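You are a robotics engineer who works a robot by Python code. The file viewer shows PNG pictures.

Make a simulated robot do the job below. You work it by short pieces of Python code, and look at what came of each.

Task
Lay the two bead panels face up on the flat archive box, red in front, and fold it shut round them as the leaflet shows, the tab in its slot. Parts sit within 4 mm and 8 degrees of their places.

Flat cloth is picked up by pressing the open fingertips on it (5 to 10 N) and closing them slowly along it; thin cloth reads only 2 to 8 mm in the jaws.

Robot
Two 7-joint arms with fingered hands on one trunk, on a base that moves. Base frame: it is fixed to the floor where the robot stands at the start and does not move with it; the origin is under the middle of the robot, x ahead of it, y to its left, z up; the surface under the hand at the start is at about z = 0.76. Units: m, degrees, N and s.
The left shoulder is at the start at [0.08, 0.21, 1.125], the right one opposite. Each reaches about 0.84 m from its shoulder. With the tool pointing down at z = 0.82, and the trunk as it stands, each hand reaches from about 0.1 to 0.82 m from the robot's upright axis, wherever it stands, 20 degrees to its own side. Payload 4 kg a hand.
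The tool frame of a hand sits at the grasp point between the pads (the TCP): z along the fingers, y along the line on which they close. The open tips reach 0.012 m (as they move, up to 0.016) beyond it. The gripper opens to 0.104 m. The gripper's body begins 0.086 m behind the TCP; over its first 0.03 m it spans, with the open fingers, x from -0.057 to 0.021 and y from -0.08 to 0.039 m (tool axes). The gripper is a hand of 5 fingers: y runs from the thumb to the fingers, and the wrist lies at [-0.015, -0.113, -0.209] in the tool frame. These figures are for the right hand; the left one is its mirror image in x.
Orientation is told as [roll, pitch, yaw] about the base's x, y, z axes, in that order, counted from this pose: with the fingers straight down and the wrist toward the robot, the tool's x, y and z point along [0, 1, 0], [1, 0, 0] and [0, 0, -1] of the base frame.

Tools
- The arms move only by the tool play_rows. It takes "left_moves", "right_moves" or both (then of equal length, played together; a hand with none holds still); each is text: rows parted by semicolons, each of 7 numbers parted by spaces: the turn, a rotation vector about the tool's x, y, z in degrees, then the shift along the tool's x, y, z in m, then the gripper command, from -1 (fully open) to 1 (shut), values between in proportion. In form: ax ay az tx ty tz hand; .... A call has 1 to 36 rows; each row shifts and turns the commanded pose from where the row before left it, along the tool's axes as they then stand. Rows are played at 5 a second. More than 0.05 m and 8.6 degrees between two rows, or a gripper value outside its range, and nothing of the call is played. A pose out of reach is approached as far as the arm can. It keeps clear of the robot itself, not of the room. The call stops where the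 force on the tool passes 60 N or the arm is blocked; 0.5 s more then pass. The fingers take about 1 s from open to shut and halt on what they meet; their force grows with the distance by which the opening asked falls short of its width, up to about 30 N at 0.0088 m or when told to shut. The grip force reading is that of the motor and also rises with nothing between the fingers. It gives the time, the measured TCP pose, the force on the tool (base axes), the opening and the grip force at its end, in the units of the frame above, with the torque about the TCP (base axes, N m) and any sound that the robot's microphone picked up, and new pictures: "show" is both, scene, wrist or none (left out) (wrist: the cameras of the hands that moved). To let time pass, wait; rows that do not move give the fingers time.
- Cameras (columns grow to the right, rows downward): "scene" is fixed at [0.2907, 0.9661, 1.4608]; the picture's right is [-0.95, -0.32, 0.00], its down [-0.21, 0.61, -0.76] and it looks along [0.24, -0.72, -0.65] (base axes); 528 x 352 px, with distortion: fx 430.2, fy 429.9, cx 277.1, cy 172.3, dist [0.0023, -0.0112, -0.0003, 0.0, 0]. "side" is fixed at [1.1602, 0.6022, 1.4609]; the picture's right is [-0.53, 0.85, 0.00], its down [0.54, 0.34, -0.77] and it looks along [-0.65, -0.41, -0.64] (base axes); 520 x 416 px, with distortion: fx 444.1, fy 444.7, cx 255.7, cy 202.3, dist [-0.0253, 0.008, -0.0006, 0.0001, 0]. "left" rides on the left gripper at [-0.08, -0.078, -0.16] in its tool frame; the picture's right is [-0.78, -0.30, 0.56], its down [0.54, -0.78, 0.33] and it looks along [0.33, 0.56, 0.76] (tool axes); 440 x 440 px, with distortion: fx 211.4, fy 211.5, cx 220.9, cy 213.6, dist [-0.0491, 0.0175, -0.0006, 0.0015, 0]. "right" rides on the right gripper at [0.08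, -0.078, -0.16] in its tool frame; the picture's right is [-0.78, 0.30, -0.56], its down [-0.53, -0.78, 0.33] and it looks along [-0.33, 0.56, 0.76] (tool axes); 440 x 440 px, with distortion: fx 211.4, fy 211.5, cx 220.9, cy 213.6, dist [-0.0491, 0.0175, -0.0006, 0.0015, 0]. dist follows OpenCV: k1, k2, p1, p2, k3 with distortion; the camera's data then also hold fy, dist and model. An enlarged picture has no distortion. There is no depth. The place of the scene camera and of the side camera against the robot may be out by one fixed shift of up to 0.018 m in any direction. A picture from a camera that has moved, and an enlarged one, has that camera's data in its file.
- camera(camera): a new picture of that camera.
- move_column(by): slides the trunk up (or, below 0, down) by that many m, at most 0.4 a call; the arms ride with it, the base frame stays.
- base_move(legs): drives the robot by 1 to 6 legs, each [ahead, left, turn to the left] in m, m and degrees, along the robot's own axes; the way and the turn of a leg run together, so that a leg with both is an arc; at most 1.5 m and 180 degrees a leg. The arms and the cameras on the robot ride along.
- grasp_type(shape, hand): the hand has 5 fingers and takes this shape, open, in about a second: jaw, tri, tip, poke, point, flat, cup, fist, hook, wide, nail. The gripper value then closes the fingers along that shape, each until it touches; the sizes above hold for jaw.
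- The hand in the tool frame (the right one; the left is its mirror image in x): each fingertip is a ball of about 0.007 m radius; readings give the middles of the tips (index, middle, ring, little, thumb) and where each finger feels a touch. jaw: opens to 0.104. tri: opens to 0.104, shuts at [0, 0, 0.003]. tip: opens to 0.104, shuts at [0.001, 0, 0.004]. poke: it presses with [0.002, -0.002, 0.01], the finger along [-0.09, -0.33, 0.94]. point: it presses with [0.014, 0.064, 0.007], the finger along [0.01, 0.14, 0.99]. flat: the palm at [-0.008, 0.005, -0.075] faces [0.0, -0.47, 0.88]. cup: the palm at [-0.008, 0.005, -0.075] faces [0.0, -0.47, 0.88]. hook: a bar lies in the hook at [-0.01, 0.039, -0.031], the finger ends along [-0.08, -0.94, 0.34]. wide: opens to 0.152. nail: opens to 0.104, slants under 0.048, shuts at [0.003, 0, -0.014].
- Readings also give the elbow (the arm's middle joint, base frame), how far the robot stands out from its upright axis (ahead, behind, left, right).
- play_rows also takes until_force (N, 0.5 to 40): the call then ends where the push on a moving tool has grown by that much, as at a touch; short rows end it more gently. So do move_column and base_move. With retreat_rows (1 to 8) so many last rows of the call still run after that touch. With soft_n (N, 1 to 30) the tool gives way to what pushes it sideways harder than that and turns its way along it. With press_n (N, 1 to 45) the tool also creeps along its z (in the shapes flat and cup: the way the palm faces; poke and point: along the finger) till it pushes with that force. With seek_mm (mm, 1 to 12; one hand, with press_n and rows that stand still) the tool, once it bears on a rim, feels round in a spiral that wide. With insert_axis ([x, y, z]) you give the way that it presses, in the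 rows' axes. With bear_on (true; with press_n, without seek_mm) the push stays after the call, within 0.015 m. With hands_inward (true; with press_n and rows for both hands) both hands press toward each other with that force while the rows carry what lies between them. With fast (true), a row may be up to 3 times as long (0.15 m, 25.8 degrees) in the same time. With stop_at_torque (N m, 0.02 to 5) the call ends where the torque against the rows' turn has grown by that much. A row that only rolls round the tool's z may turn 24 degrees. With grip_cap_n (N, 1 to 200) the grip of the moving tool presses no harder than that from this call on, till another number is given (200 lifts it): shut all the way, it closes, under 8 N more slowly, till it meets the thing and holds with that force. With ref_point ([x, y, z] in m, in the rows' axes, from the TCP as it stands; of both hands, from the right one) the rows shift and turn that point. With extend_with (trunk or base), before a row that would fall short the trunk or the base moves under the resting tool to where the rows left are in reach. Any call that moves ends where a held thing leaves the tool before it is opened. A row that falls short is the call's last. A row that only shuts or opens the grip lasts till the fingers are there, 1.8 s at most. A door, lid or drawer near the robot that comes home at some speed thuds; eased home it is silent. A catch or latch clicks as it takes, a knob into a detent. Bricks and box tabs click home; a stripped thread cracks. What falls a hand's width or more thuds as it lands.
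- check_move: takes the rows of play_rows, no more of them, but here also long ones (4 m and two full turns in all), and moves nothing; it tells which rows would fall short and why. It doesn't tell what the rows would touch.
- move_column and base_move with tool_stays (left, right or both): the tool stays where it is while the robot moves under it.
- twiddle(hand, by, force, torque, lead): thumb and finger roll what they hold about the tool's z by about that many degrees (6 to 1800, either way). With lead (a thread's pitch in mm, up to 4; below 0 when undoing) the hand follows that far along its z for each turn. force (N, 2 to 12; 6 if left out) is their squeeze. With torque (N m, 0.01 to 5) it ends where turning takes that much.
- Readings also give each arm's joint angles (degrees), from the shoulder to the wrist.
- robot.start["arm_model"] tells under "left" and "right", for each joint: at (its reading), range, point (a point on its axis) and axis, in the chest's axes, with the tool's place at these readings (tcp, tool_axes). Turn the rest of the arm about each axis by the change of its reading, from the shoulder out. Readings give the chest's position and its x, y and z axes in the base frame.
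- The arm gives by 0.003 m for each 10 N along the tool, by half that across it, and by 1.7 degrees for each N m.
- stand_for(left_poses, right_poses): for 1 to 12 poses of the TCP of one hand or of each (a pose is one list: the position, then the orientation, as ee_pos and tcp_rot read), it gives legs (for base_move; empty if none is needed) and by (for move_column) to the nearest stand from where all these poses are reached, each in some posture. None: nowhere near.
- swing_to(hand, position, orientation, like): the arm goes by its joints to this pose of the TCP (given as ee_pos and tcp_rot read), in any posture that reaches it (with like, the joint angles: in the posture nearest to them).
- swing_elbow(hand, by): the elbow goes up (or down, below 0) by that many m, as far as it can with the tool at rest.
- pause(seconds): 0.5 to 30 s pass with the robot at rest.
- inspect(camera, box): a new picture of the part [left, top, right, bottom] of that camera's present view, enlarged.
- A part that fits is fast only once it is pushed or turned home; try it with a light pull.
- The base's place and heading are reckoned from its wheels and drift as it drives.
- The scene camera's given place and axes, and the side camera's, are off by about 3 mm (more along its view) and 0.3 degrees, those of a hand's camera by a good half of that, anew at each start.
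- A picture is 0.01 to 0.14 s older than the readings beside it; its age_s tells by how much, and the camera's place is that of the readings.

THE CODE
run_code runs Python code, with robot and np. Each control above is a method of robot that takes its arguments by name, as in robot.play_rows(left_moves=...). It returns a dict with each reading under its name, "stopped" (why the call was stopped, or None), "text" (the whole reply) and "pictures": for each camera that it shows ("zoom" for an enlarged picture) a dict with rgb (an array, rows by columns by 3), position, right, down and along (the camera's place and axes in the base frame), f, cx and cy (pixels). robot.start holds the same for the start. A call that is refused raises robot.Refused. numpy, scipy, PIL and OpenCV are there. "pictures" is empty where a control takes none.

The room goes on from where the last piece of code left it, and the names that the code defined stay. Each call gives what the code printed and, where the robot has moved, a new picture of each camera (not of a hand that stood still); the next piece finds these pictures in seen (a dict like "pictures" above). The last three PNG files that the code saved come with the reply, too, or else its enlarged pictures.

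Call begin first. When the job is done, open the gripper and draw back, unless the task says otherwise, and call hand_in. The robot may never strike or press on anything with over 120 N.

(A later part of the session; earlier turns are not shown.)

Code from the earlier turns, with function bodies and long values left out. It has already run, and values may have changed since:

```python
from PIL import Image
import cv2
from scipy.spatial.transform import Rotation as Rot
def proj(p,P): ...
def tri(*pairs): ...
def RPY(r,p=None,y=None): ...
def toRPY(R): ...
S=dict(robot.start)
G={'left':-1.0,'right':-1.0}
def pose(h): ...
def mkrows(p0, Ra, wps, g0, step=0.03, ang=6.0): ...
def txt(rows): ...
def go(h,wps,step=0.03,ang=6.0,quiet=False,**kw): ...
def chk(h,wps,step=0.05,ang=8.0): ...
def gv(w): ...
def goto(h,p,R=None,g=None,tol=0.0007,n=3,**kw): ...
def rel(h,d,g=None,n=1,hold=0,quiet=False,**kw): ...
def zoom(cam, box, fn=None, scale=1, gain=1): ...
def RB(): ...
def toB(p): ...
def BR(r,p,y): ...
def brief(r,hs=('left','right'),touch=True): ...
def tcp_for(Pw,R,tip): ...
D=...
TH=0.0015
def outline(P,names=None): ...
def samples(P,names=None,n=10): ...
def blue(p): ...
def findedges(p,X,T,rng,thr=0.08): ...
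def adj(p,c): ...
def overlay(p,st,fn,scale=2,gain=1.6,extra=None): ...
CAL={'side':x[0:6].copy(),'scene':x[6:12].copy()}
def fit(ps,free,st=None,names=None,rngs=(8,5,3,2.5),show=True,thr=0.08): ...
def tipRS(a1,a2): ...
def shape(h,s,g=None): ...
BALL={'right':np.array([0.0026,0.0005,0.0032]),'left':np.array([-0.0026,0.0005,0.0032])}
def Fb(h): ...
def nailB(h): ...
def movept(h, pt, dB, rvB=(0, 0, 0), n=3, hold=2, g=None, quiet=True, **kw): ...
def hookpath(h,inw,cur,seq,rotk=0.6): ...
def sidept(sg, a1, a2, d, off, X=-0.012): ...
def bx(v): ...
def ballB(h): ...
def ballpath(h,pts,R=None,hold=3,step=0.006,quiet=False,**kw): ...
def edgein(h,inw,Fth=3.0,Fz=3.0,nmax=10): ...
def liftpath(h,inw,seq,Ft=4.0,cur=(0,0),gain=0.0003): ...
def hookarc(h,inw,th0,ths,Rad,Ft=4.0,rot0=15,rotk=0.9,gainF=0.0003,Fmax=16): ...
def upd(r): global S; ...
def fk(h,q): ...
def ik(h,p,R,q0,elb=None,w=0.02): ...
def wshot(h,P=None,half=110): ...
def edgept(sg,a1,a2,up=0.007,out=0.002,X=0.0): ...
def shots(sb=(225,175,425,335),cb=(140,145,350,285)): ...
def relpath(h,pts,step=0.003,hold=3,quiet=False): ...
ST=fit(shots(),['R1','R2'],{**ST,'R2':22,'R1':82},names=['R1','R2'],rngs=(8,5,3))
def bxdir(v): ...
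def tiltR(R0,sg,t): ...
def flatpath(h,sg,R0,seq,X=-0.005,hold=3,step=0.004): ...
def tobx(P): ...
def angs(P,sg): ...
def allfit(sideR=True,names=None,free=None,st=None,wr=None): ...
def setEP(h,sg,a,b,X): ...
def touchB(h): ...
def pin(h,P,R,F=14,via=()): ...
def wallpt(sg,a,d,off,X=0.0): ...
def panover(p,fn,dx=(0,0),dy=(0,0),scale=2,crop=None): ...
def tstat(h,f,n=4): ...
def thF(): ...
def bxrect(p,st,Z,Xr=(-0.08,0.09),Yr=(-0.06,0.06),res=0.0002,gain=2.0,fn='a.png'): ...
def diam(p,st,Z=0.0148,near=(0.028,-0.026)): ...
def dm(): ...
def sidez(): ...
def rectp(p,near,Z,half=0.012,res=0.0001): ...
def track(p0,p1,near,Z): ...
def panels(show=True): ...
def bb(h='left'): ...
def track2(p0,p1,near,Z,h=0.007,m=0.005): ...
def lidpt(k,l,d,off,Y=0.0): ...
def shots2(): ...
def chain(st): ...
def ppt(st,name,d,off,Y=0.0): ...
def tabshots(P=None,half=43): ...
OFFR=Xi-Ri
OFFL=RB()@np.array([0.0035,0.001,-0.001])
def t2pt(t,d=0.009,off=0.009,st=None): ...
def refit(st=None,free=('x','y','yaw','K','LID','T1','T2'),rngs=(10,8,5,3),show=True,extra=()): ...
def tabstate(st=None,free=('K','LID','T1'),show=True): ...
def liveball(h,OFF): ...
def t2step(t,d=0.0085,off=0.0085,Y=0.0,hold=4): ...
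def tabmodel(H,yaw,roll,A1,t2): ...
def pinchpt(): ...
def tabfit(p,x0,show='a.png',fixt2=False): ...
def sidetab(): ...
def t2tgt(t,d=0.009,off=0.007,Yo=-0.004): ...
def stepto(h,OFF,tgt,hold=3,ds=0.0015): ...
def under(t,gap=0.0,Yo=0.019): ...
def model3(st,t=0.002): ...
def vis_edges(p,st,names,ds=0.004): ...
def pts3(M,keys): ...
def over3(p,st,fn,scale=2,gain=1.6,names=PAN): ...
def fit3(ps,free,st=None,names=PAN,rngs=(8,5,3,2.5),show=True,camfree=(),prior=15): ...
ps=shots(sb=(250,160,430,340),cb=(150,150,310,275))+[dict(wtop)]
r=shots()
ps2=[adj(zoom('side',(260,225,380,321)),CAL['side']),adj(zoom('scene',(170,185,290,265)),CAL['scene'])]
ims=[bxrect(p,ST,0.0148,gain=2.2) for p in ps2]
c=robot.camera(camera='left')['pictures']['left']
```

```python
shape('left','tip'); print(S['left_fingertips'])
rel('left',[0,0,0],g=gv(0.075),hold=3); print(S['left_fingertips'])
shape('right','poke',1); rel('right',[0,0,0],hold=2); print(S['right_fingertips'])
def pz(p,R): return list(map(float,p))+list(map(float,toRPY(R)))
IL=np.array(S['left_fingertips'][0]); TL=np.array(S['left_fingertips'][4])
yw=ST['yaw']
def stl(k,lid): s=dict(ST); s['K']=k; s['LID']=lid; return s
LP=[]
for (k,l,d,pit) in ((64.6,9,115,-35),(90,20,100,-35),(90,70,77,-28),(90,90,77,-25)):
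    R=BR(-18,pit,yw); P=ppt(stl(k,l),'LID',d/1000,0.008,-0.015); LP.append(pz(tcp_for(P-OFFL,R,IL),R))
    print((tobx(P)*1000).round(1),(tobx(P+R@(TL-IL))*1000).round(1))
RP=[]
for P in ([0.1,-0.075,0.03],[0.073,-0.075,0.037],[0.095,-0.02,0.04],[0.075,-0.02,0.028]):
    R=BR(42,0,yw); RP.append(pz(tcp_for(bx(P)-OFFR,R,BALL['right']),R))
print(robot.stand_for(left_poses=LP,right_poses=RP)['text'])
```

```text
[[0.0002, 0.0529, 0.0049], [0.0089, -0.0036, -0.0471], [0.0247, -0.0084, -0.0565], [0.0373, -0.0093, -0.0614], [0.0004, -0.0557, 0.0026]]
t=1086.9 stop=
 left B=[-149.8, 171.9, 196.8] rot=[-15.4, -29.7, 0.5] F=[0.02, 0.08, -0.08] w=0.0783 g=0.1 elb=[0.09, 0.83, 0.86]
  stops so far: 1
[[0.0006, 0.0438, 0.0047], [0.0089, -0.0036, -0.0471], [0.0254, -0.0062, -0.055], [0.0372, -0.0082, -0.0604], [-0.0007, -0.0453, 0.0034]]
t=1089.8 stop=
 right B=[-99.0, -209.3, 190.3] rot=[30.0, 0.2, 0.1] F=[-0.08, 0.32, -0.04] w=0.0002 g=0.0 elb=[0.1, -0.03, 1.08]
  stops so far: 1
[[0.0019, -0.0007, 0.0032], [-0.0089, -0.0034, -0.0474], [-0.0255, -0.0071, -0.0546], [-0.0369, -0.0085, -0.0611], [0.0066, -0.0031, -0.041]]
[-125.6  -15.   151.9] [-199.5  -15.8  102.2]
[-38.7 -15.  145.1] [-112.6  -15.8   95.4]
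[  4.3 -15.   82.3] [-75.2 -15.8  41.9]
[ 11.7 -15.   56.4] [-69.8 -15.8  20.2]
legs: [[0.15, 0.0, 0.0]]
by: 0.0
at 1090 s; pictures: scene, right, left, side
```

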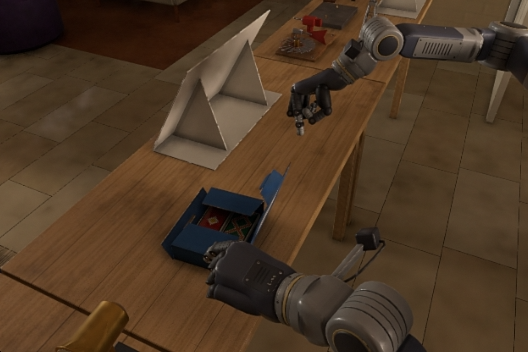

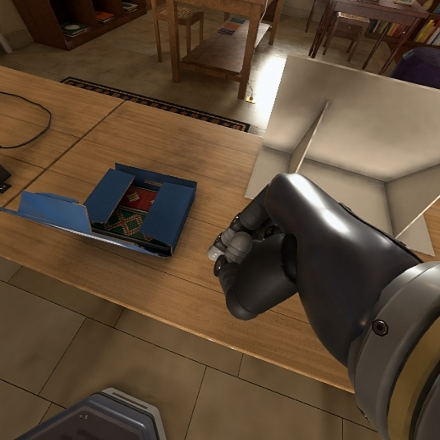

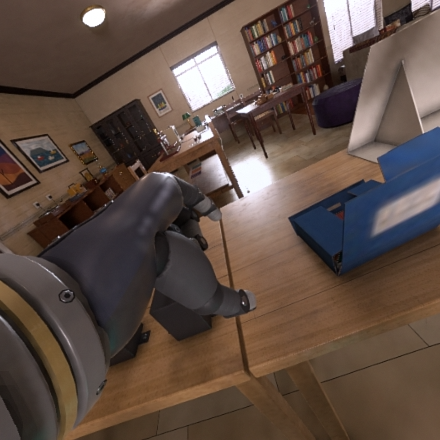

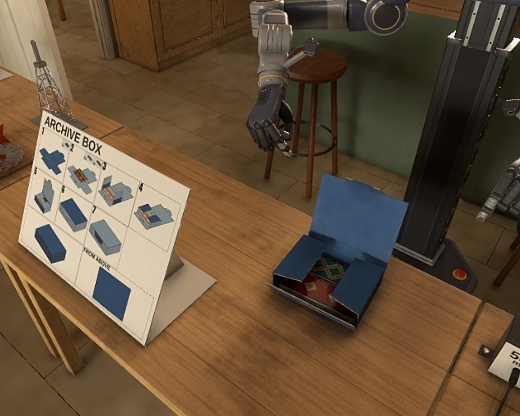

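```python
fw=np.array(S['chest axes'][0]); fw[2]=0
def tr(h,poses,dx,dz):
    q=np.array(S[h+'_joint angles'])
    for v in poses:
        p=np.array(v[:3])-fw*dx-[0,0,dz]; R=RPY(v[3:])
        q,e,a,pts=ik(h,p,R,q)
        print('  ',h,q.round(0),round(e*1000,1),round(a,1),'elb',(toB(pts[3]+fw*dx+[0,0,dz])*1000).round(0))
for dx,dz in ((0.10,0),(0.14,0),(0.10,-0.08)):
    print(dx,dz); tr('left',LP,dx,dz); tr('right',RP,dx,dz)
```

```text
0.1 0
   left [ 24. -28. -66. 126. -57. -42.  44.] 0.0 0.0 elb [-611.  131.  101.]
   left [ 21.   4. -63. 116. -38. -55.  53.] 0.0 0.0 elb [-463.  192.   62.]
   left [ 21.  11. -60. 105. -28. -53.  56.] 0.0 0.0 elb [-430.  204.   65.]
   left [ 21.  12. -59. 101. -25. -52.  56.] 0.0 0.0 elb [-424.  206.   66.]
   right [ 29.  60. -78.  54.  92. -36.  14.] 0.0 0.0 elb [-258. -394.  208.]
   right [ 35.  59. -81.  64.  87. -35.  21.] 0.0 0.0 elb [-276. -415.  206.]
   right [ 25.  62. -81.  58.  84. -32.  28.] 0.0 0.0 elb [-243. -381.  216.]
   right [ 29.  60. -84.  63.  80. -30.  32.] 0.0 0.0 elb [-256. -391.  207.]
0.14 0
   left [  8. -32. -60. 129. -69. -44.  55.] 0.0 0.0 elb [-594.  166.  112.]
   left [ 15.  -8. -58. 121. -45. -52.  50.] 0.0 0.0 elb [-483.  174.   66.]
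   left [ 18.  -1. -56. 111. -33. -51.  51.] 0.0 0.0 elb [-446.  183.   62.]
   left [ 19.   1. -55. 107. -30. -50.  51.] 0.0 0.0 elb [-440.  185.   62.]
   right [ 38.  59. -85.  67.  85. -33.  24.] 0.0 0.0 elb [-242. -423.  206.]
   right [ 43.  59. -88.  75.  80. -33.  30.] 0.0 0.0 elb [-260. -440.  204.]
   right [ 32.  60. -86.  70.  74. -31.  40.] 0.0 0.0 elb [-224. -406.  211.]
   right [ 35.  58. -88.  75.  69. -30.  43.] 0.0 0.0 elb [-238. -414.  200.]
0.1 -0.08
   left [ 11.  29. -80. 133. -37. -98.  65.] 0.0 0.0 elb [-330.  217.   18.]
   left [ 19.  34. -72. 123. -23. -83.  64.] 0.0 0.0 elb [-319.  242.   29.]
   left [ 23.  33. -71. 112. -15. -73.  64.] 0.0 0.0 elb [-330.  249.   25.]
   left [ 24.  32. -71. 109. -13. -71.  64.] 0.0 0.0 elb [-334.  250.   23.]
   right [ 32.  69. -78.  62.  90. -41.  26.] 0.0 0.0 elb [-248. -415.  169.]
   right [ 37.  69. -81.  71.  86. -40.  32.] 0.0 0.0 elb [-264. -435.  169.]
   right [ 27.  71. -81.  66.  83. -38.  39.] 0.0 0.0 elb [-231. -398.  180.]
   right [ 31.  69. -83.  71.  79. -36.  43.] 0.0 0.0 elb [-243. -410.  172.]
at 1090 s; pictures: none, as the robot has not moved
```

```python
r=upd(robot.base_move(legs=[[0.10,0,0]])); brief(r); print(r['robot x, y, heading'])
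Rw=BR(42,0,yw)
wps=[(tcp_for(bx([0.06,-0.16,0.12])-OFFR,Rw,BALL['right']),Rw,None),(tcp_for(bx([0.115,-0.11,0.06])-OFFR,Rw,BALL['right']),Rw,None),(tcp_for(bx([0.11,-0.075,0.035])-OFFR,Rw,BALL['right']),Rw,None)]
chk('right',wps)
print([(toB(w[0])*1000).round(0) for w in wps])
```

```text
t=1091.6 stop=
 left B=[-49.4, 170.6, 196.7] rot=[-15.2, -30.0, 0.3] F=[0.17, 1.22, 0.3] w=0.0783 g=0.1 elb=[0.19, 0.81, 0.86]
 right B=[1.2, -212.4, 191.7] rot=[30.0, 0.1, 0.2] F=[-0.65, -0.47, 0.3] w=0.0002 g=0.2 elb=[0.19, -0.04, 1.08]
  stops so far: 1
[0.0436, 0.4622, -7.0]
every row is in reach
right fingertips at the last pose, as now bent (base frame): [[0.702, 0.331, 0.795], [0.698, 0.289, 0.825], [0.695, 0.272, 0.82], [0.693, 0.259, 0.817], [0.699, 0.304, 0.83]]
[array([  77., -189.,  122.]), array([ 128., -134.,   62.]), array([ 120., -100.,   37.])]
at 1092 s; pictures: scene, right, left, side
```

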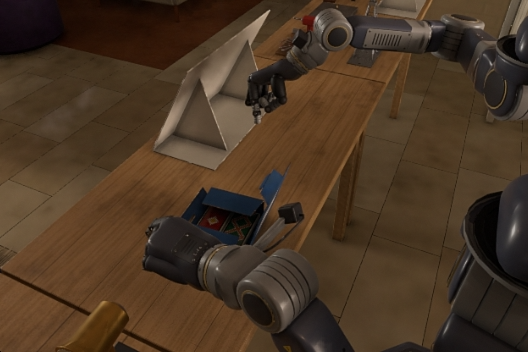

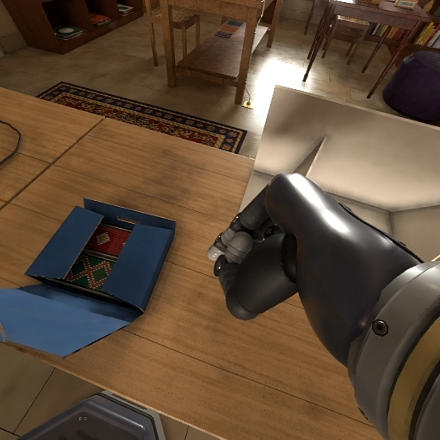

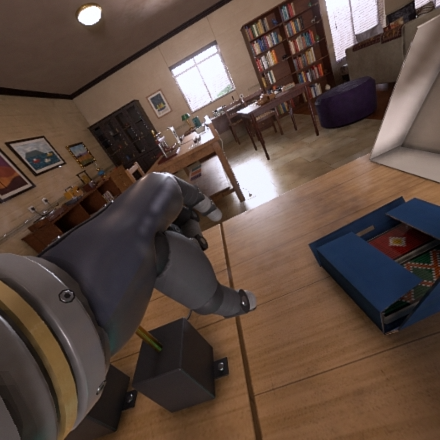

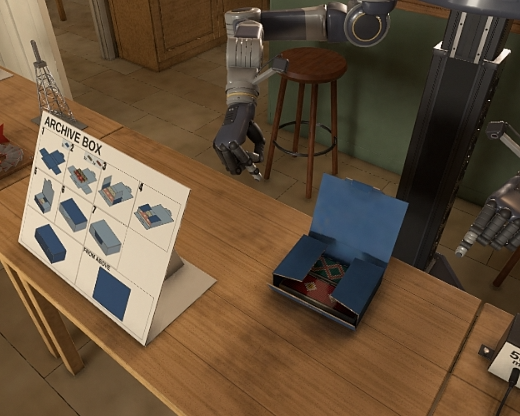

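```python
cs=adj(robot.camera(camera='side')['pictures']['side'],CAL['side']); cc=adj(robot.camera(camera='scene')['pictures']['scene'],CAL['scene'])
for a,b in (((380,379),(376,140)),((292,690),(309,298)),((433,563),(432,338)),((368,519),(455,300))):
    try:
        t=tri([cs,cc],[np.array(a)/2,np.array(b)/2]); print(t if not isinstance(t,np.ndarray) else (toB(t)*1000).round(0))
    except Exception as e: print(e)
```

```text
float() argument must be a string or a real number, not 'dict'
float() argument must be a string or a real number, not 'dict'
float() argument must be a string or a real number, not 'dict'
float() argument must be a string or a real number, not 'dict'
at 1092 s; pictures: none, as the robot has not moved
```

```python
for a,b in (((380,379),(376,140)),((292,690),(309,298)),((433,563),(432,338)),((368,519),(455,300))):
    t,e=tri((cs,np.array(a)/2),(cc,np.array(b)/2)); print((toB(t)*1000).round(0),np.round(e,4))
```

```text
[ 176. -214.  266.] [0.003 0.003]
[ 323. -214.    4.] [0.0028 0.0028]
[ 134. -215.   -1.] [0.003 0.003]
[ 141. -296.    9.] [0.0033 0.0033]
at 1092 s; pictures: none, as the robot has not moved
```

```python
go('right',wps,step=0.02)
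RA=BR(-18,-35,yw)
wl=[(tcp_for(bx([-0.165,0.17,0.19])-OFFL,RA,IL),RA,None),(tcp_for(bx([-0.165,-0.015,0.155])-OFFL,RA,IL),RA,None)]
chk('left',wl)
print(S['right_joint angles'])
```

```text
t=1094.9 stop=
 right B=[119.5, -97.3, 34.7] rot=[41.9, 0.0, 5.0] F=[0.12, -0.19, -1.2] w=0.0002 g=0.0 elb=[0.3, 0.07, 0.98]
  stops so far: 1
left hand would fall short: row 3, 4 (row 3: the arm would meet the robot's body; short by 0.038 m and 1.0 degrees; another posture of the arm reaches the last pose; with extend_with the robot looks for a place from which the rows are in reach)
left fingertips at the last pose, as now bent (base frame): [[0.429, 0.396, 0.917], [0.364, 0.422, 0.926], [0.36, 0.439, 0.927], [0.358, 0.453, 0.928], [0.356, 0.398, 0.866]]
[28.2, 61.7, -77.9, 52.9, 94.0, -35.5, 13.1]
at 1095 s; pictures: scene, right, side
```

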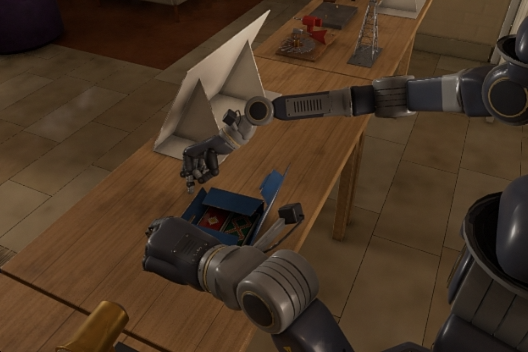

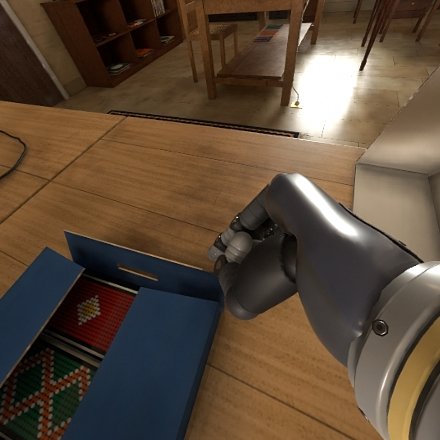

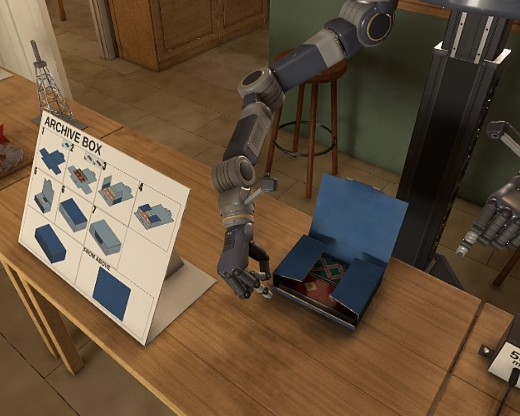

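```python
for (ro,pi,ya,Y) in ((-18,-22,-20,0.0),(-25,-25,-15,0.0),(-18,-25,-30,0.0)):
    RA=BR(ro,pi,ya)
    wl=[(tcp_for(bx([-0.155,0.15,0.18])-OFFL,RA,IL),RA,None),(tcp_for(bx([-0.150,Y,0.160])-OFFL,RA,IL),RA,None)]
    print(ro,pi,ya); chk('left',wl)
def mark(p,Ps,fn,gain=1.6,sc=2,r=0.007):
    im=np.clip(p['rgb'].astype(float)*gain,0,255).astype(np.uint8); im=cv2.resize(im,None,fx=sc,fy=sc,interpolation=cv2.INTER_CUBIC)
    for P in Ps:
        u=(proj(p,P)+0.5)*sc-0.5; d=np.dot(P-np.array(p['position']),p['along']); cv2.circle(im,tuple(np.round(u).astype(int)),int(round(r*p['f']/d*sc)),(0,255,0),1)
    if fn: Image.fromarray(im).save(fn)
    return im
def zP(cam,P,half=43):
    c=robot.camera(camera=cam)['pictures'][cam]; H,W=c['rgb'].shape[:2]; u=proj(c,P); hw=half; hh=half*H/W
    x0=np.clip(u[0]-hw,0,W-2*hw); y0=np.clip(u[1]-hh,0,H-2*hh)
    p=zoom(cam,[x0,y0,x0+2*hw,y0+2*hh]); return adj(p,CAL[cam]) if cam in CAL and cam in('side','scene') else p
P=liveball('right',OFFR)
pa=zP('side',P); pb=zP('scene',P)
mark(pa,[P],'a.png'); mark(pb,[P],'b.png'); print(tobx(P))
```

```text
-18 -22 -20
every row is in reach
left fingertips at the last pose, as now bent (base frame): [[0.444, 0.411, 0.922], [0.4, 0.46, 0.946], [0.404, 0.478, 0.947], [0.408, 0.49, 0.949], [0.37, 0.448, 0.889]]
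-25 -25 -15
every row is in reach
left fingertips at the last pose, as now bent (base frame): [[0.444, 0.411, 0.922], [0.398, 0.461, 0.94], [0.401, 0.479, 0.939], [0.405, 0.492, 0.939], [0.369, 0.441, 0.885]]
-18 -25 -30
every row is in reach
left fingertips at the last pose, as now bent (base frame): [[0.444, 0.411, 0.922], [0.408, 0.468, 0.943], [0.415, 0.485, 0.944], [0.421, 0.496, 0.945], [0.379, 0.459, 0.885]]
[ 0.1089215  -0.07307928  0.03259837]
at 1095 s; pictures: scene, side, a.png, b.png
```

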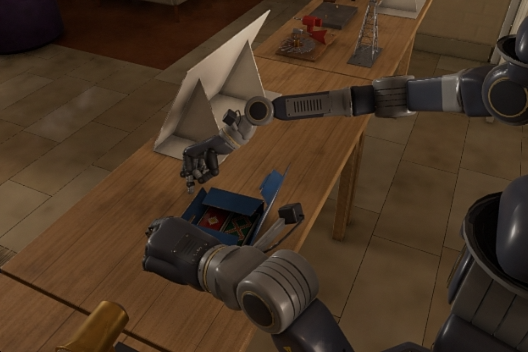

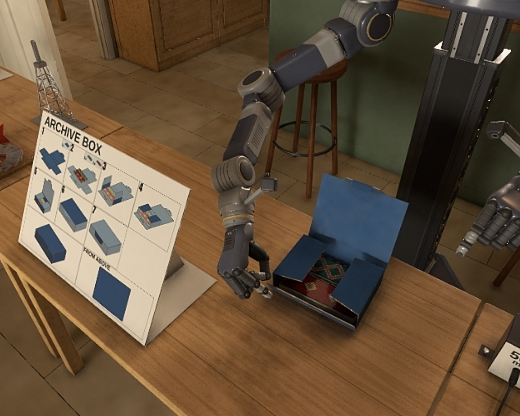

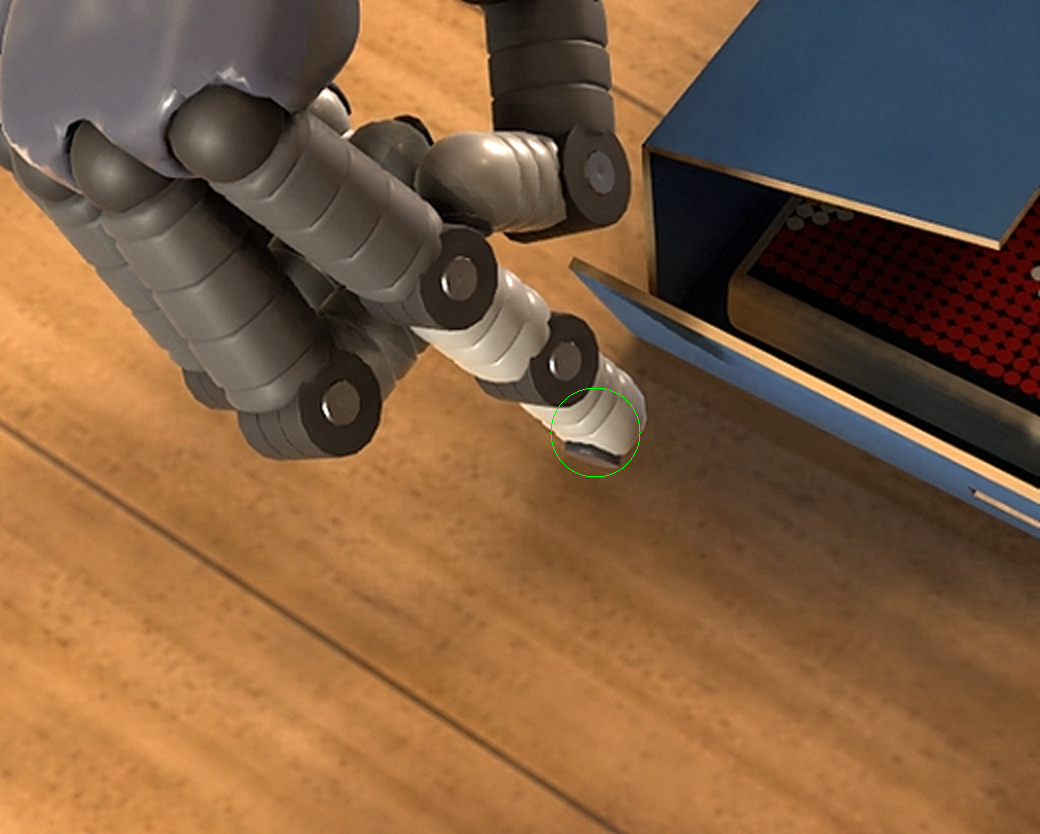

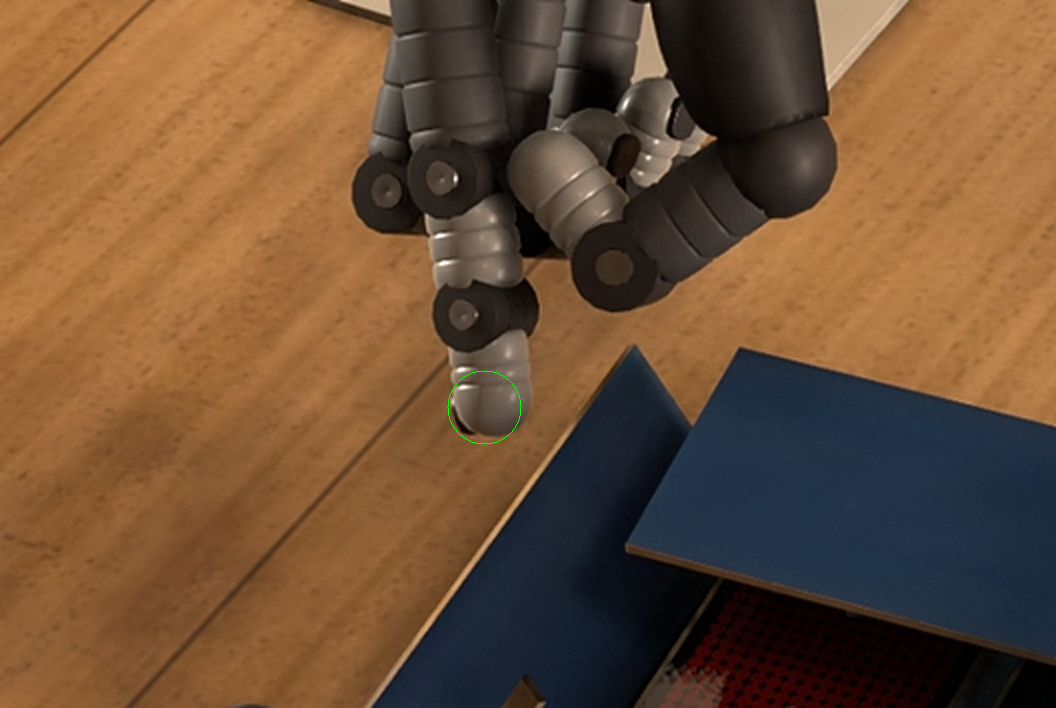

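```python
t,e=tri((pa,np.array((604,412))/2),(pb,np.array((493,398))/2)); d=t-P; print((d@RB()*1000).round(1),e)
OFFR_old=OFFR.copy(); OFFL_old=OFFL.copy()
OFFR=OFFR+d; print('OFFR',(OFFR@RB()*1000).round(1))
RA=BR(-22,-24,-18)
wl=[(tcp_for(bx([-0.155,0.15,0.18])-OFFL,RA,IL),RA,None),(tcp_for(bx([-0.150,0.0,0.160])-OFFL,RA,IL),RA,None)]
go('left',wl,step=0.02); print(S['left_joint angles'])
P=liveball('left',OFFL); PT=pose('left')[0]+pose('left')[1]@np.array(S['left_fingertips'][4])+OFFL
pa=zP('side',P); pb=zP('scene',(P+PT)/2)
mark(pa,[P,PT],'a.png'); mark(pb,[P,PT],'b.png'); print(tobx(P),tobx(PT))
```

```text
[-2.2 -0.1  2.7] [0.00024806996156618606, 0.0002480699615661708]
OFFR [1.9 2.8 1.8]
t=1100.5 stop=
 left B=[-184.8, -26.5, 146.9] rot=[-21.8, -24.1, -17.8] F=[-0.24, -0.63, -0.9] w=0.0783 g=0.0 elb=[0.05, 0.63, 0.84]
  stops so far: 1
[33.8, -16.4, -49.6, 139.3, 14.5, -69.6, -4.2]
[-0.15009287  0.00137856  0.15959797] [-0.22649817  0.03355771  0.12501486]
at 1101 s; pictures: scene, left, side, a.png, b.png
```

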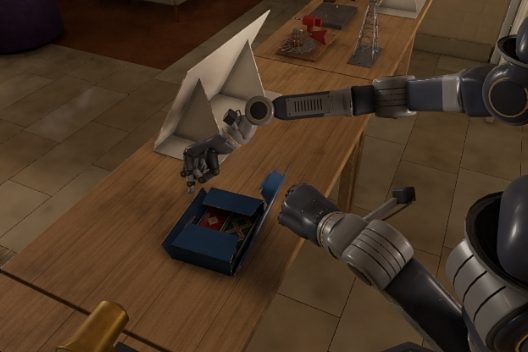

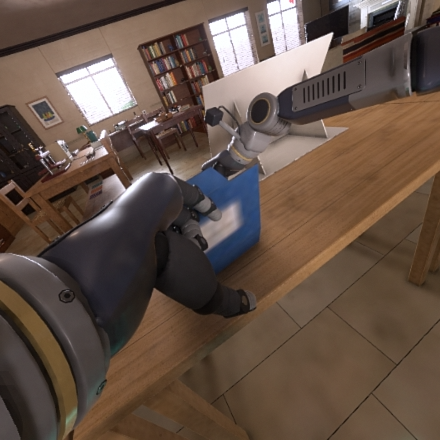

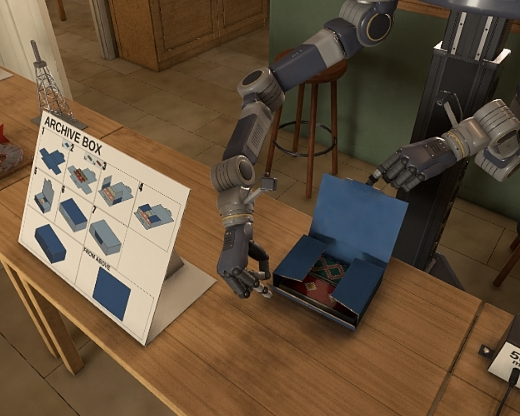

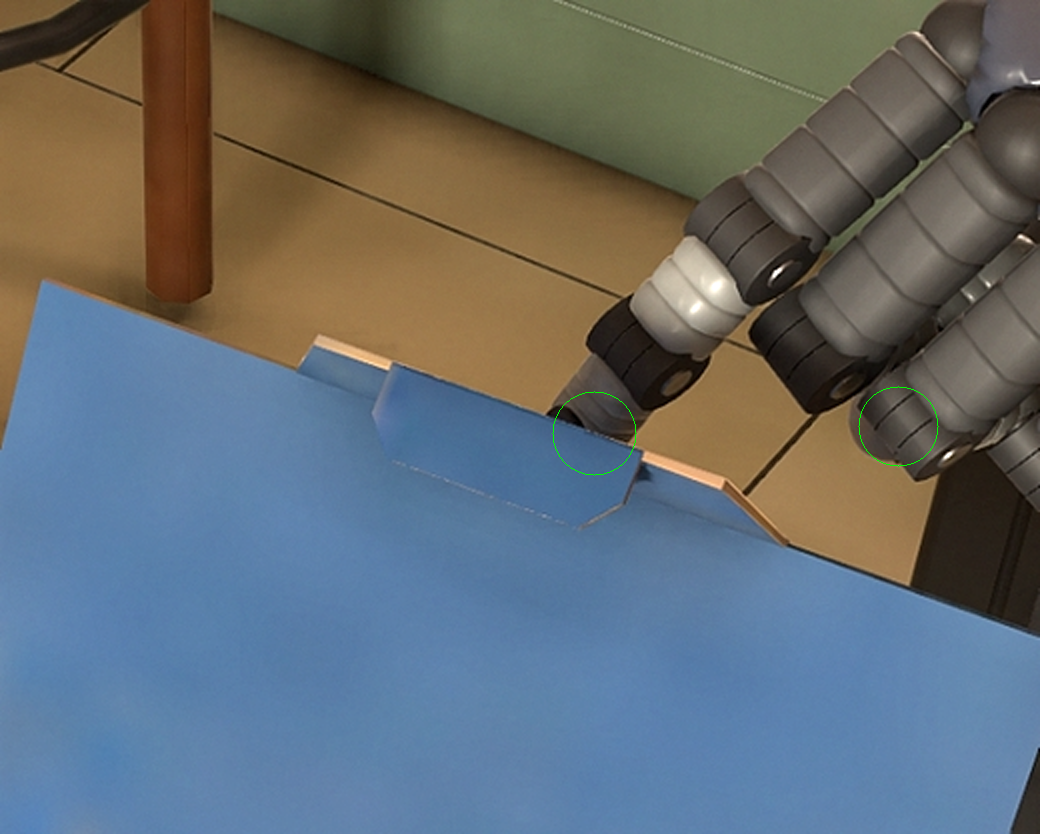

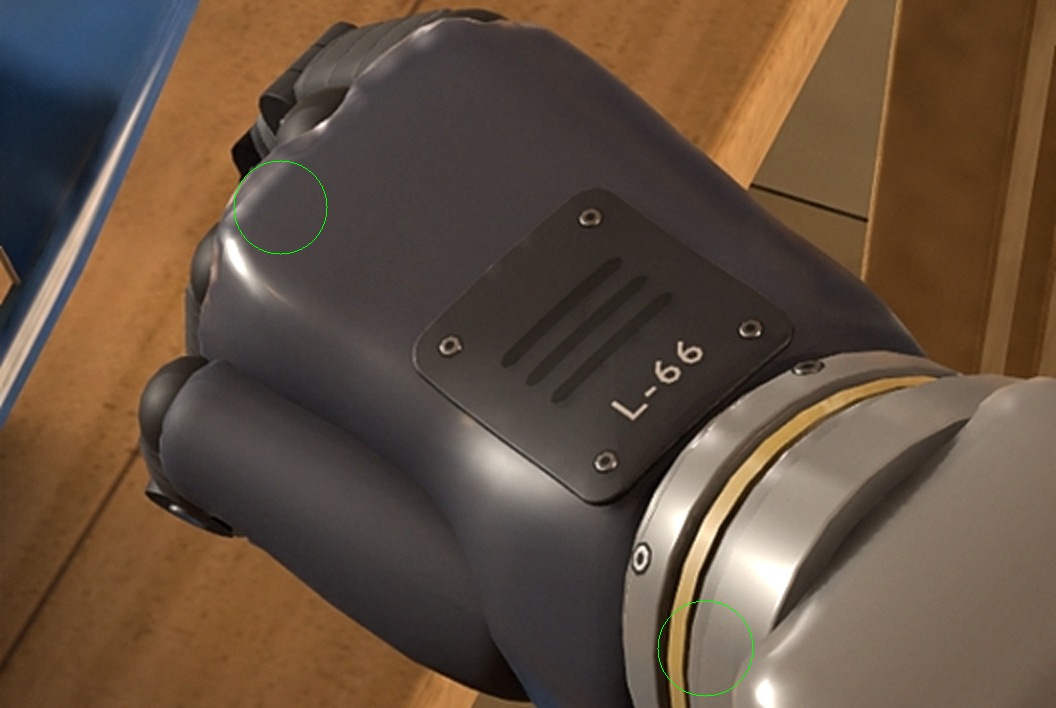

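```python
def fwpt(F,d,Y,off=0.008):
    a=np.radians(F); return bx([D['a']+d*np.cos(a)+off*np.sin(a),Y,TH+d*np.sin(a)-off*np.cos(a)])
Rw=BR(42,6,yw)
BALL['right']=np.array(S['right_fingertips'][0])
goto('right',tcp_for(fwpt(50,0.038,-0.078)-OFFR,Rw,BALL['right']),Rw)
rel('right',[0,0,0],hold=5,quiet=True); F0R=Fb('right'); print(F0R)
for F in (56,60,63,66):
    stepto('right',OFFR,fwpt(F,0.037,-0.078),hold=5); print(F,(Fb('right')-F0R).round(2))
ps=shots(); st=fit3(ps,['x','y','yaw','F','K','LID','T1','T2'],show=False); print({k:round(v,4) for k,v in st.items()})
over3(ps[0],st,'a.png'); over3(ps[1],st,'b.png')
```

```text
t=1102.8 stop=
 right B=[110.2, -103.0, 25.1] rot=[41.9, 6.1, 5.1] F=[0.18, 0.22, 0.3] w=0.0002 g=0.1 elb=[0.31, 0.07, 0.98]
  stops so far: 1
[-0.28431769  0.41275107  0.03      ]
[-1.6 -0.3 -1.1] [0.06 0.04 0.1 ]
56 [ 0.34 -0.38  0.07]
[-0.2  0.1  0.8] [0.09 0.04 0.19]
60 [ 0.37 -0.37  0.16]
[ 0.6 -0.5 -0.4] [ 0.09  0.07 -0.04]
63 [ 0.38 -0.34 -0.07]
[0.3 0.4 0.3] [0.38 0.09 0.21]
66 [ 0.67 -0.32  0.18]
{'x': 7.7, 'y': -27.7, 'z': 0.0, 'yaw': 5.2, 'R1': 87.4, 'R2': 82.9, 'L1': 89.7, 'L2': 85.3, 'F': 64.5, 'K': 64.4, 'LID': 8.9, 'T1': 58.4, 'T2': 97.4} med 0.82
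{'x': 0.0077, 'y': -0.0277, 'z': 0.0, 'yaw': 5.1801, 'R1': 87.4479, 'R2': 82.9316, 'L1': 89.7366, 'L2': 85.2887, 'F': 64.5474, 'K': 64.4203, 'LID': 8.9069, 'T1': 58.3754, 'T2': 97.3617}
at 1110 s; pictures: scene, right, side, a.png, b.png
```

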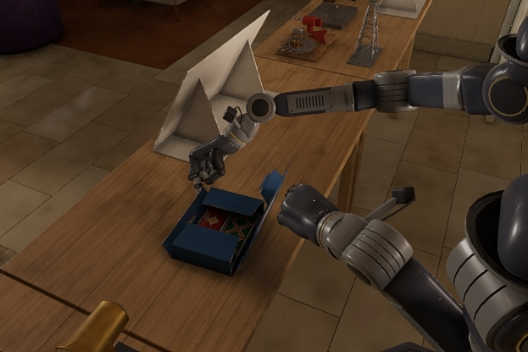

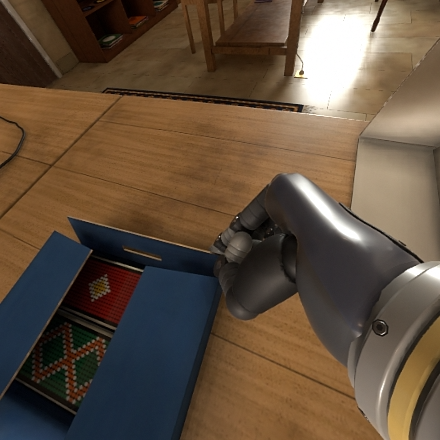

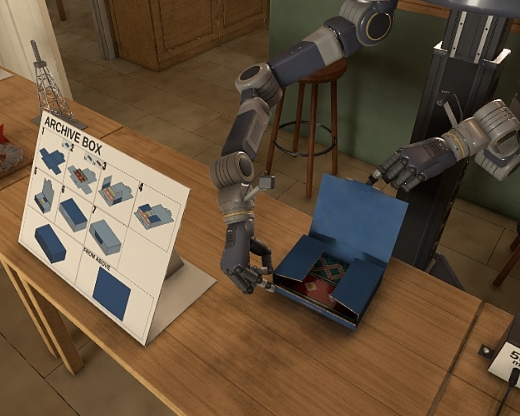

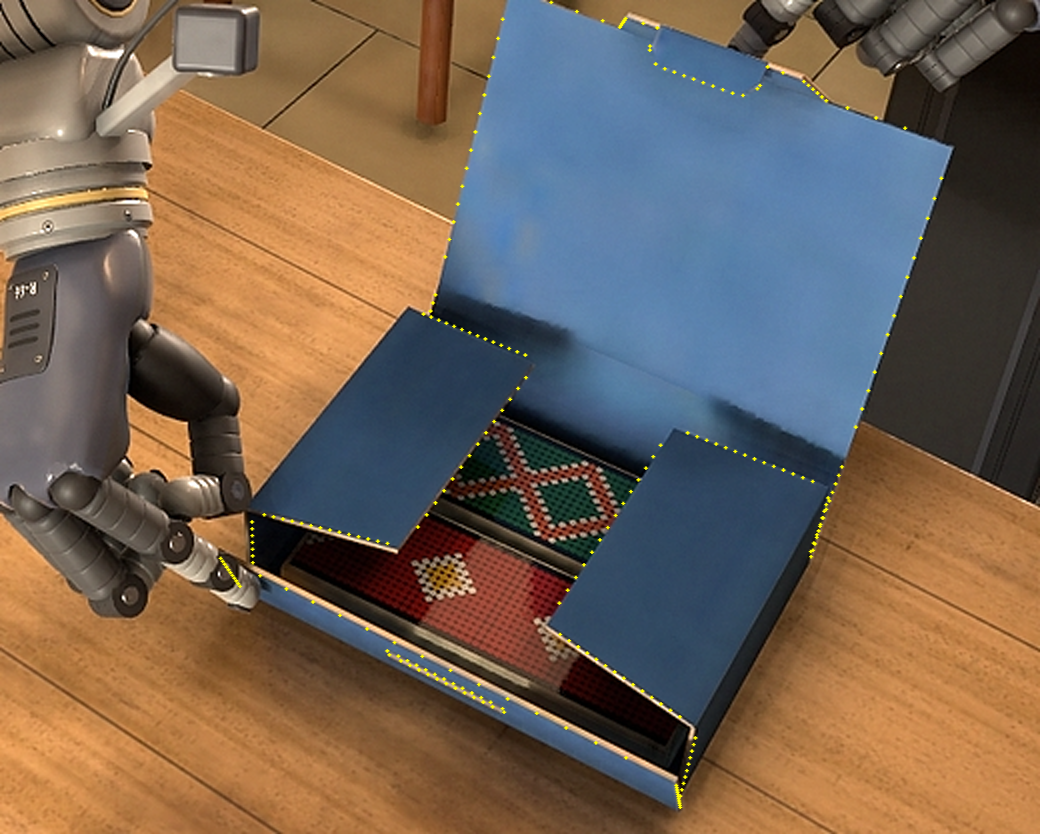

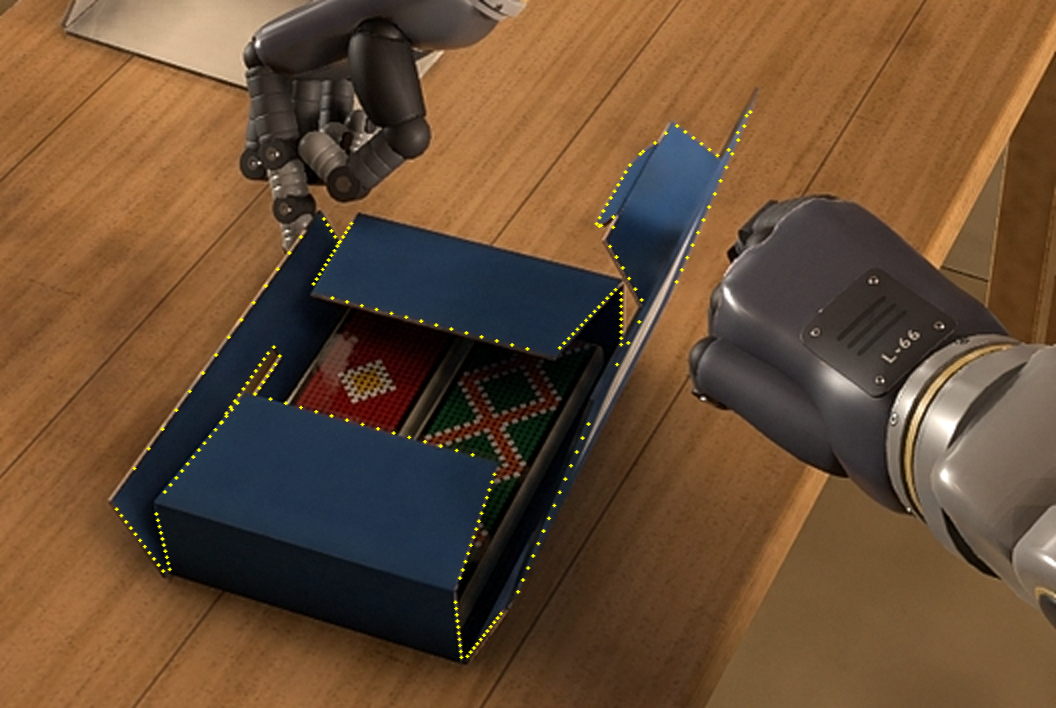

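```python
ST.update(st); yw=ST['yaw']
def smove(h,pt,P,R,OFF,ds=0.003,da=1.5,hold=4,g=None,**kw):
    p0,R0=pose(h); P0=p0+R0@pt+OFF; rv=Rot.from_matrix(R@R0.T).as_rotvec()
    n=int(max(np.linalg.norm(P-P0)/ds,np.degrees(np.linalg.norm(rv))/da,1))+1
    wps=[]
    for i in range(1,n+1):
        Ri=Rot.from_rotvec(rv*i/n).as_matrix()@R0; wps.append((P0+(P-P0)*i/n-OFF-Ri@pt,Ri,g,1))
    rows=mkrows(p0,R0,wps,G[h]); rows+=[[0]*6+[rows[-1][6]]]*hold
    for i in range(0,len(rows),36):
        r=upd(robot.play_rows(**{h+'_moves':txt(rows[i:i+36])},**kw))
        if r['stopped']: print(r['stopped']); break
    G[h]=rows[-1][6]; return r
def tipw(h,i,OFF): p,R=pose(h); return p+R@np.array(S[h+'_fingertips'][i])+OFF
def rep():
    print('t',S['t'],'Lidx',(tobx(tipw('left',0,OFFL))*1000).round(1),'Lth',(tobx(tipw('left',4,OFFL))*1000).round(1),'FL',Fb('left').round(2),'| R',(tobx(tipw('right',0,OFFR))*1000).round(1),'FR',Fb('right').round(2))
def lidstep(k,l,d,Y,rpy,**kw):
    smove('left',IL,ppt(stl(k,l),'LID',d/1000,0.008,Y/1000),BR(*rpy),OFFL,**kw); rep()
rel('left',[0,0,0],hold=5,quiet=True); rep()
lidstep(62,8,120,0,(-22,-24,-18))
lidstep(70,13,118,0,(-22,-25,-17))
lidstep(78,19,112,0,(-22,-26,-15))
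ps=shots(); st=fit3(ps,['x','y','yaw','F','K','LID'],st=stl(78,19),show=False); print({k:round(v,4) for k,v in st.items()})
over3(ps[0],st,'a.png'); over3(ps[1],st,'b.png')
```

```text
t 1111.6 Lidx [-150.     1.5  159.5] Lth [-226.3   34.2  125.1] FL [0.09 0.06 0.31] | R [ 87.9 -77.8  32.3] FR [ 0.23  0.01 -0.06]
t 1113.7 Lidx [-136.4   -1.4  151.9] Lth [-212.7   31.1  117.5] FL [0.09 0.07 0.01] | R [ 87.9 -77.7  32.3] FR [-0.06 -0.21  0.09]
t 1117.0 Lidx [-101.4   -0.3  162. ] Lth [-177.5   31.1  126.1] FL [0.19 0.16 0.12] | R [ 87.9 -77.7  32.3] FR [0.14 0.13 0.06]
t 1120.1 Lidx [-72.7   1.9 160. ] Lth [-149.6   30.2  123.1] FL [-0.22 -0.16  0.28] | R [ 87.9 -77.7  32.3] FR [ 0.    0.08 -0.04]
{'x': 7.2, 'y': -28.0, 'z': 0.0, 'yaw': 5.2, 'R1': 87.4, 'R2': 82.9, 'L1': 89.7, 'L2': 85.3, 'F': 64.0, 'K': 83.4, 'LID': 10.2, 'T1': 58.4, 'T2': 97.4} med 0.79
{'x': 0.0072, 'y': -0.028, 'z': 0.0, 'yaw': 5.1854, 'R1': 87.4479, 'R2': 82.9316, 'L1': 89.7366, 'L2': 85.2887, 'F': 63.9532, 'K': 83.4178, 'LID': 10.2457, 'T1': 58.3754, 'T2': 97.3617}
at 1120 s; pictures: scene, left, side, a.png, b.png
```

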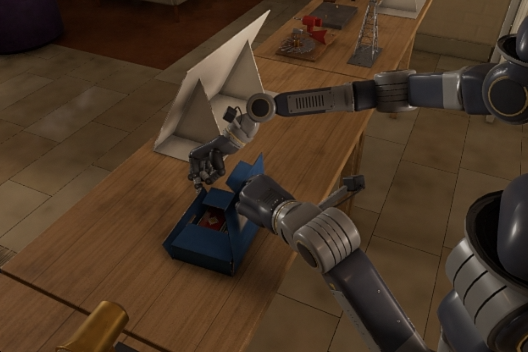

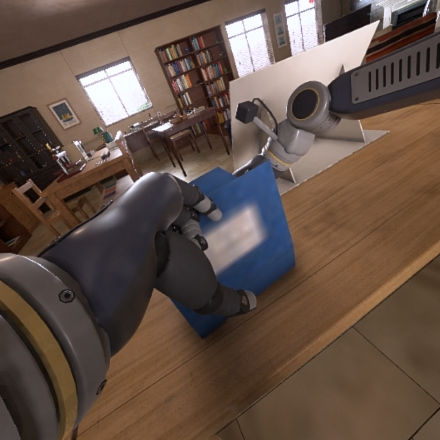

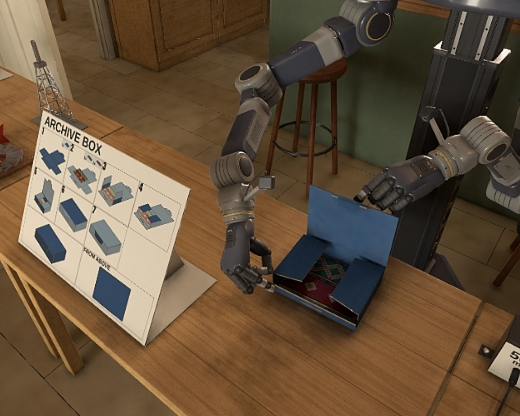

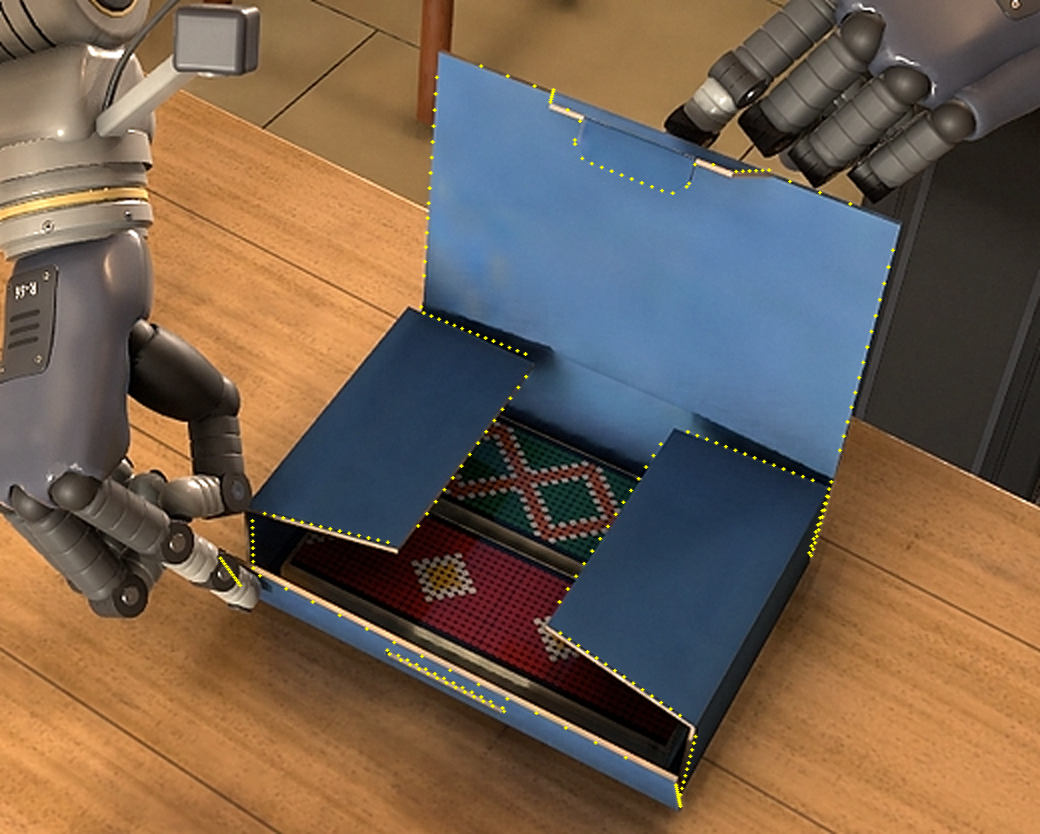

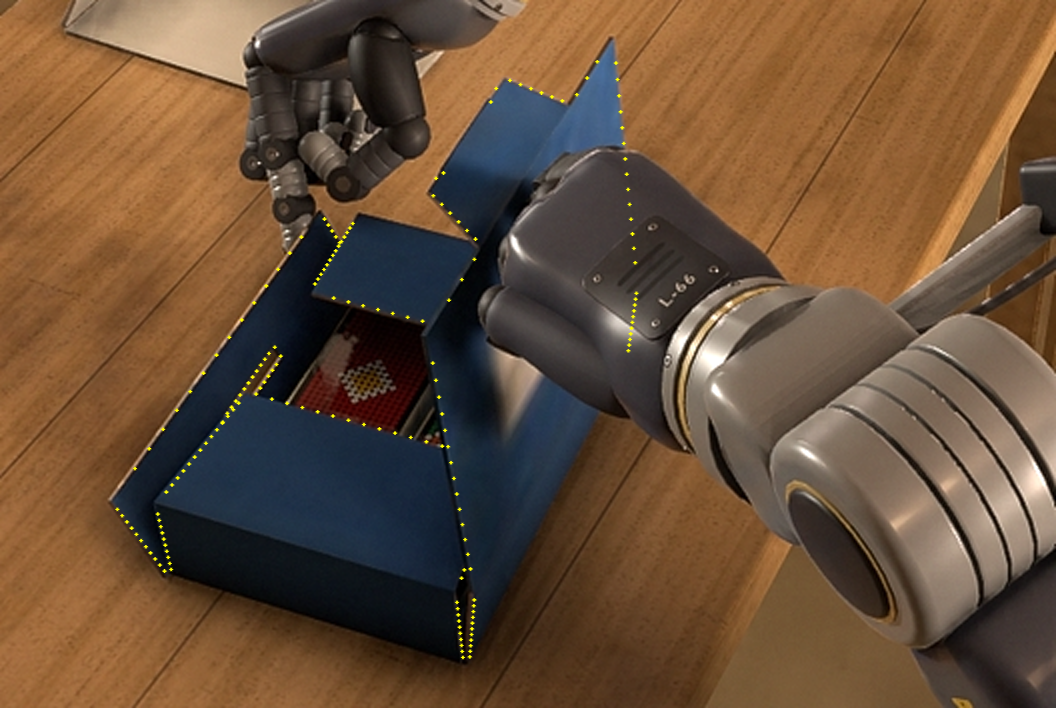

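```python
def meas(st0,free=['x','y','yaw','F','K','LID'],save=True,**kw):
    global ps,st
    ps=shots(**kw); st=fit3(ps,free,st=st0,show=False)
    if save: over3(ps[0],st,'a.png'); over3(ps[1],st,'b.png')
    return st
lidstep(90,12,108,-3,(-21,-28,-12))
lidstep(90,24,102,-6,(-20,-30,-8))
meas(stl(90,24),save=False)
lidstep(90,36,95,-9,(-19,-33,-3))
meas(stl(90,36))
```

```text
t 1122.6 Lidx [-47.3  -2.5 155.6] Lth [-124.3   20.6  115.5] FL [ 0.09 -0.26  0.19] | R [ 87.9 -77.7  32.3] FR [ 0.09  0.14 -0.13]
t 1125.3 Lidx [-30.8  -7.9 147.5] Lth [-107.5   11.1  102.7] FL [-0.57 -0.1   0.08] | R [ 87.9 -77.7  32.3] FR [0.15 0.22 0.14]
{'x': 7.1, 'y': -27.8, 'z': 0.0, 'yaw': 5.1, 'R1': 87.4, 'R2': 82.9, 'L1': 89.7, 'L2': 85.3, 'F': 63.8, 'K': 91.1, 'LID': 21.7, 'T1': 58.4, 'T2': 97.4} med 0.86
t 1127.8 Lidx [-16.9  -9.6 130.3] Lth [-92.8   2.1  82.2] FL [-0.63 -0.12  0.29] | R [ 87.9 -77.7  32.3] FR [ 0.23 -0.04  0.27]
{'x': 7.3, 'y': -27.8, 'z': 0.0, 'yaw': 5.1, 'R1': 87.4, 'R2': 82.9, 'L1': 89.7, 'L2': 85.3, 'F': 64.0, 'K': 90.9, 'LID': 33.9, 'T1': 58.4, 'T2': 97.4} med 0.82
at 1128 s; pictures: scene, left, side, a.png, b.png
```

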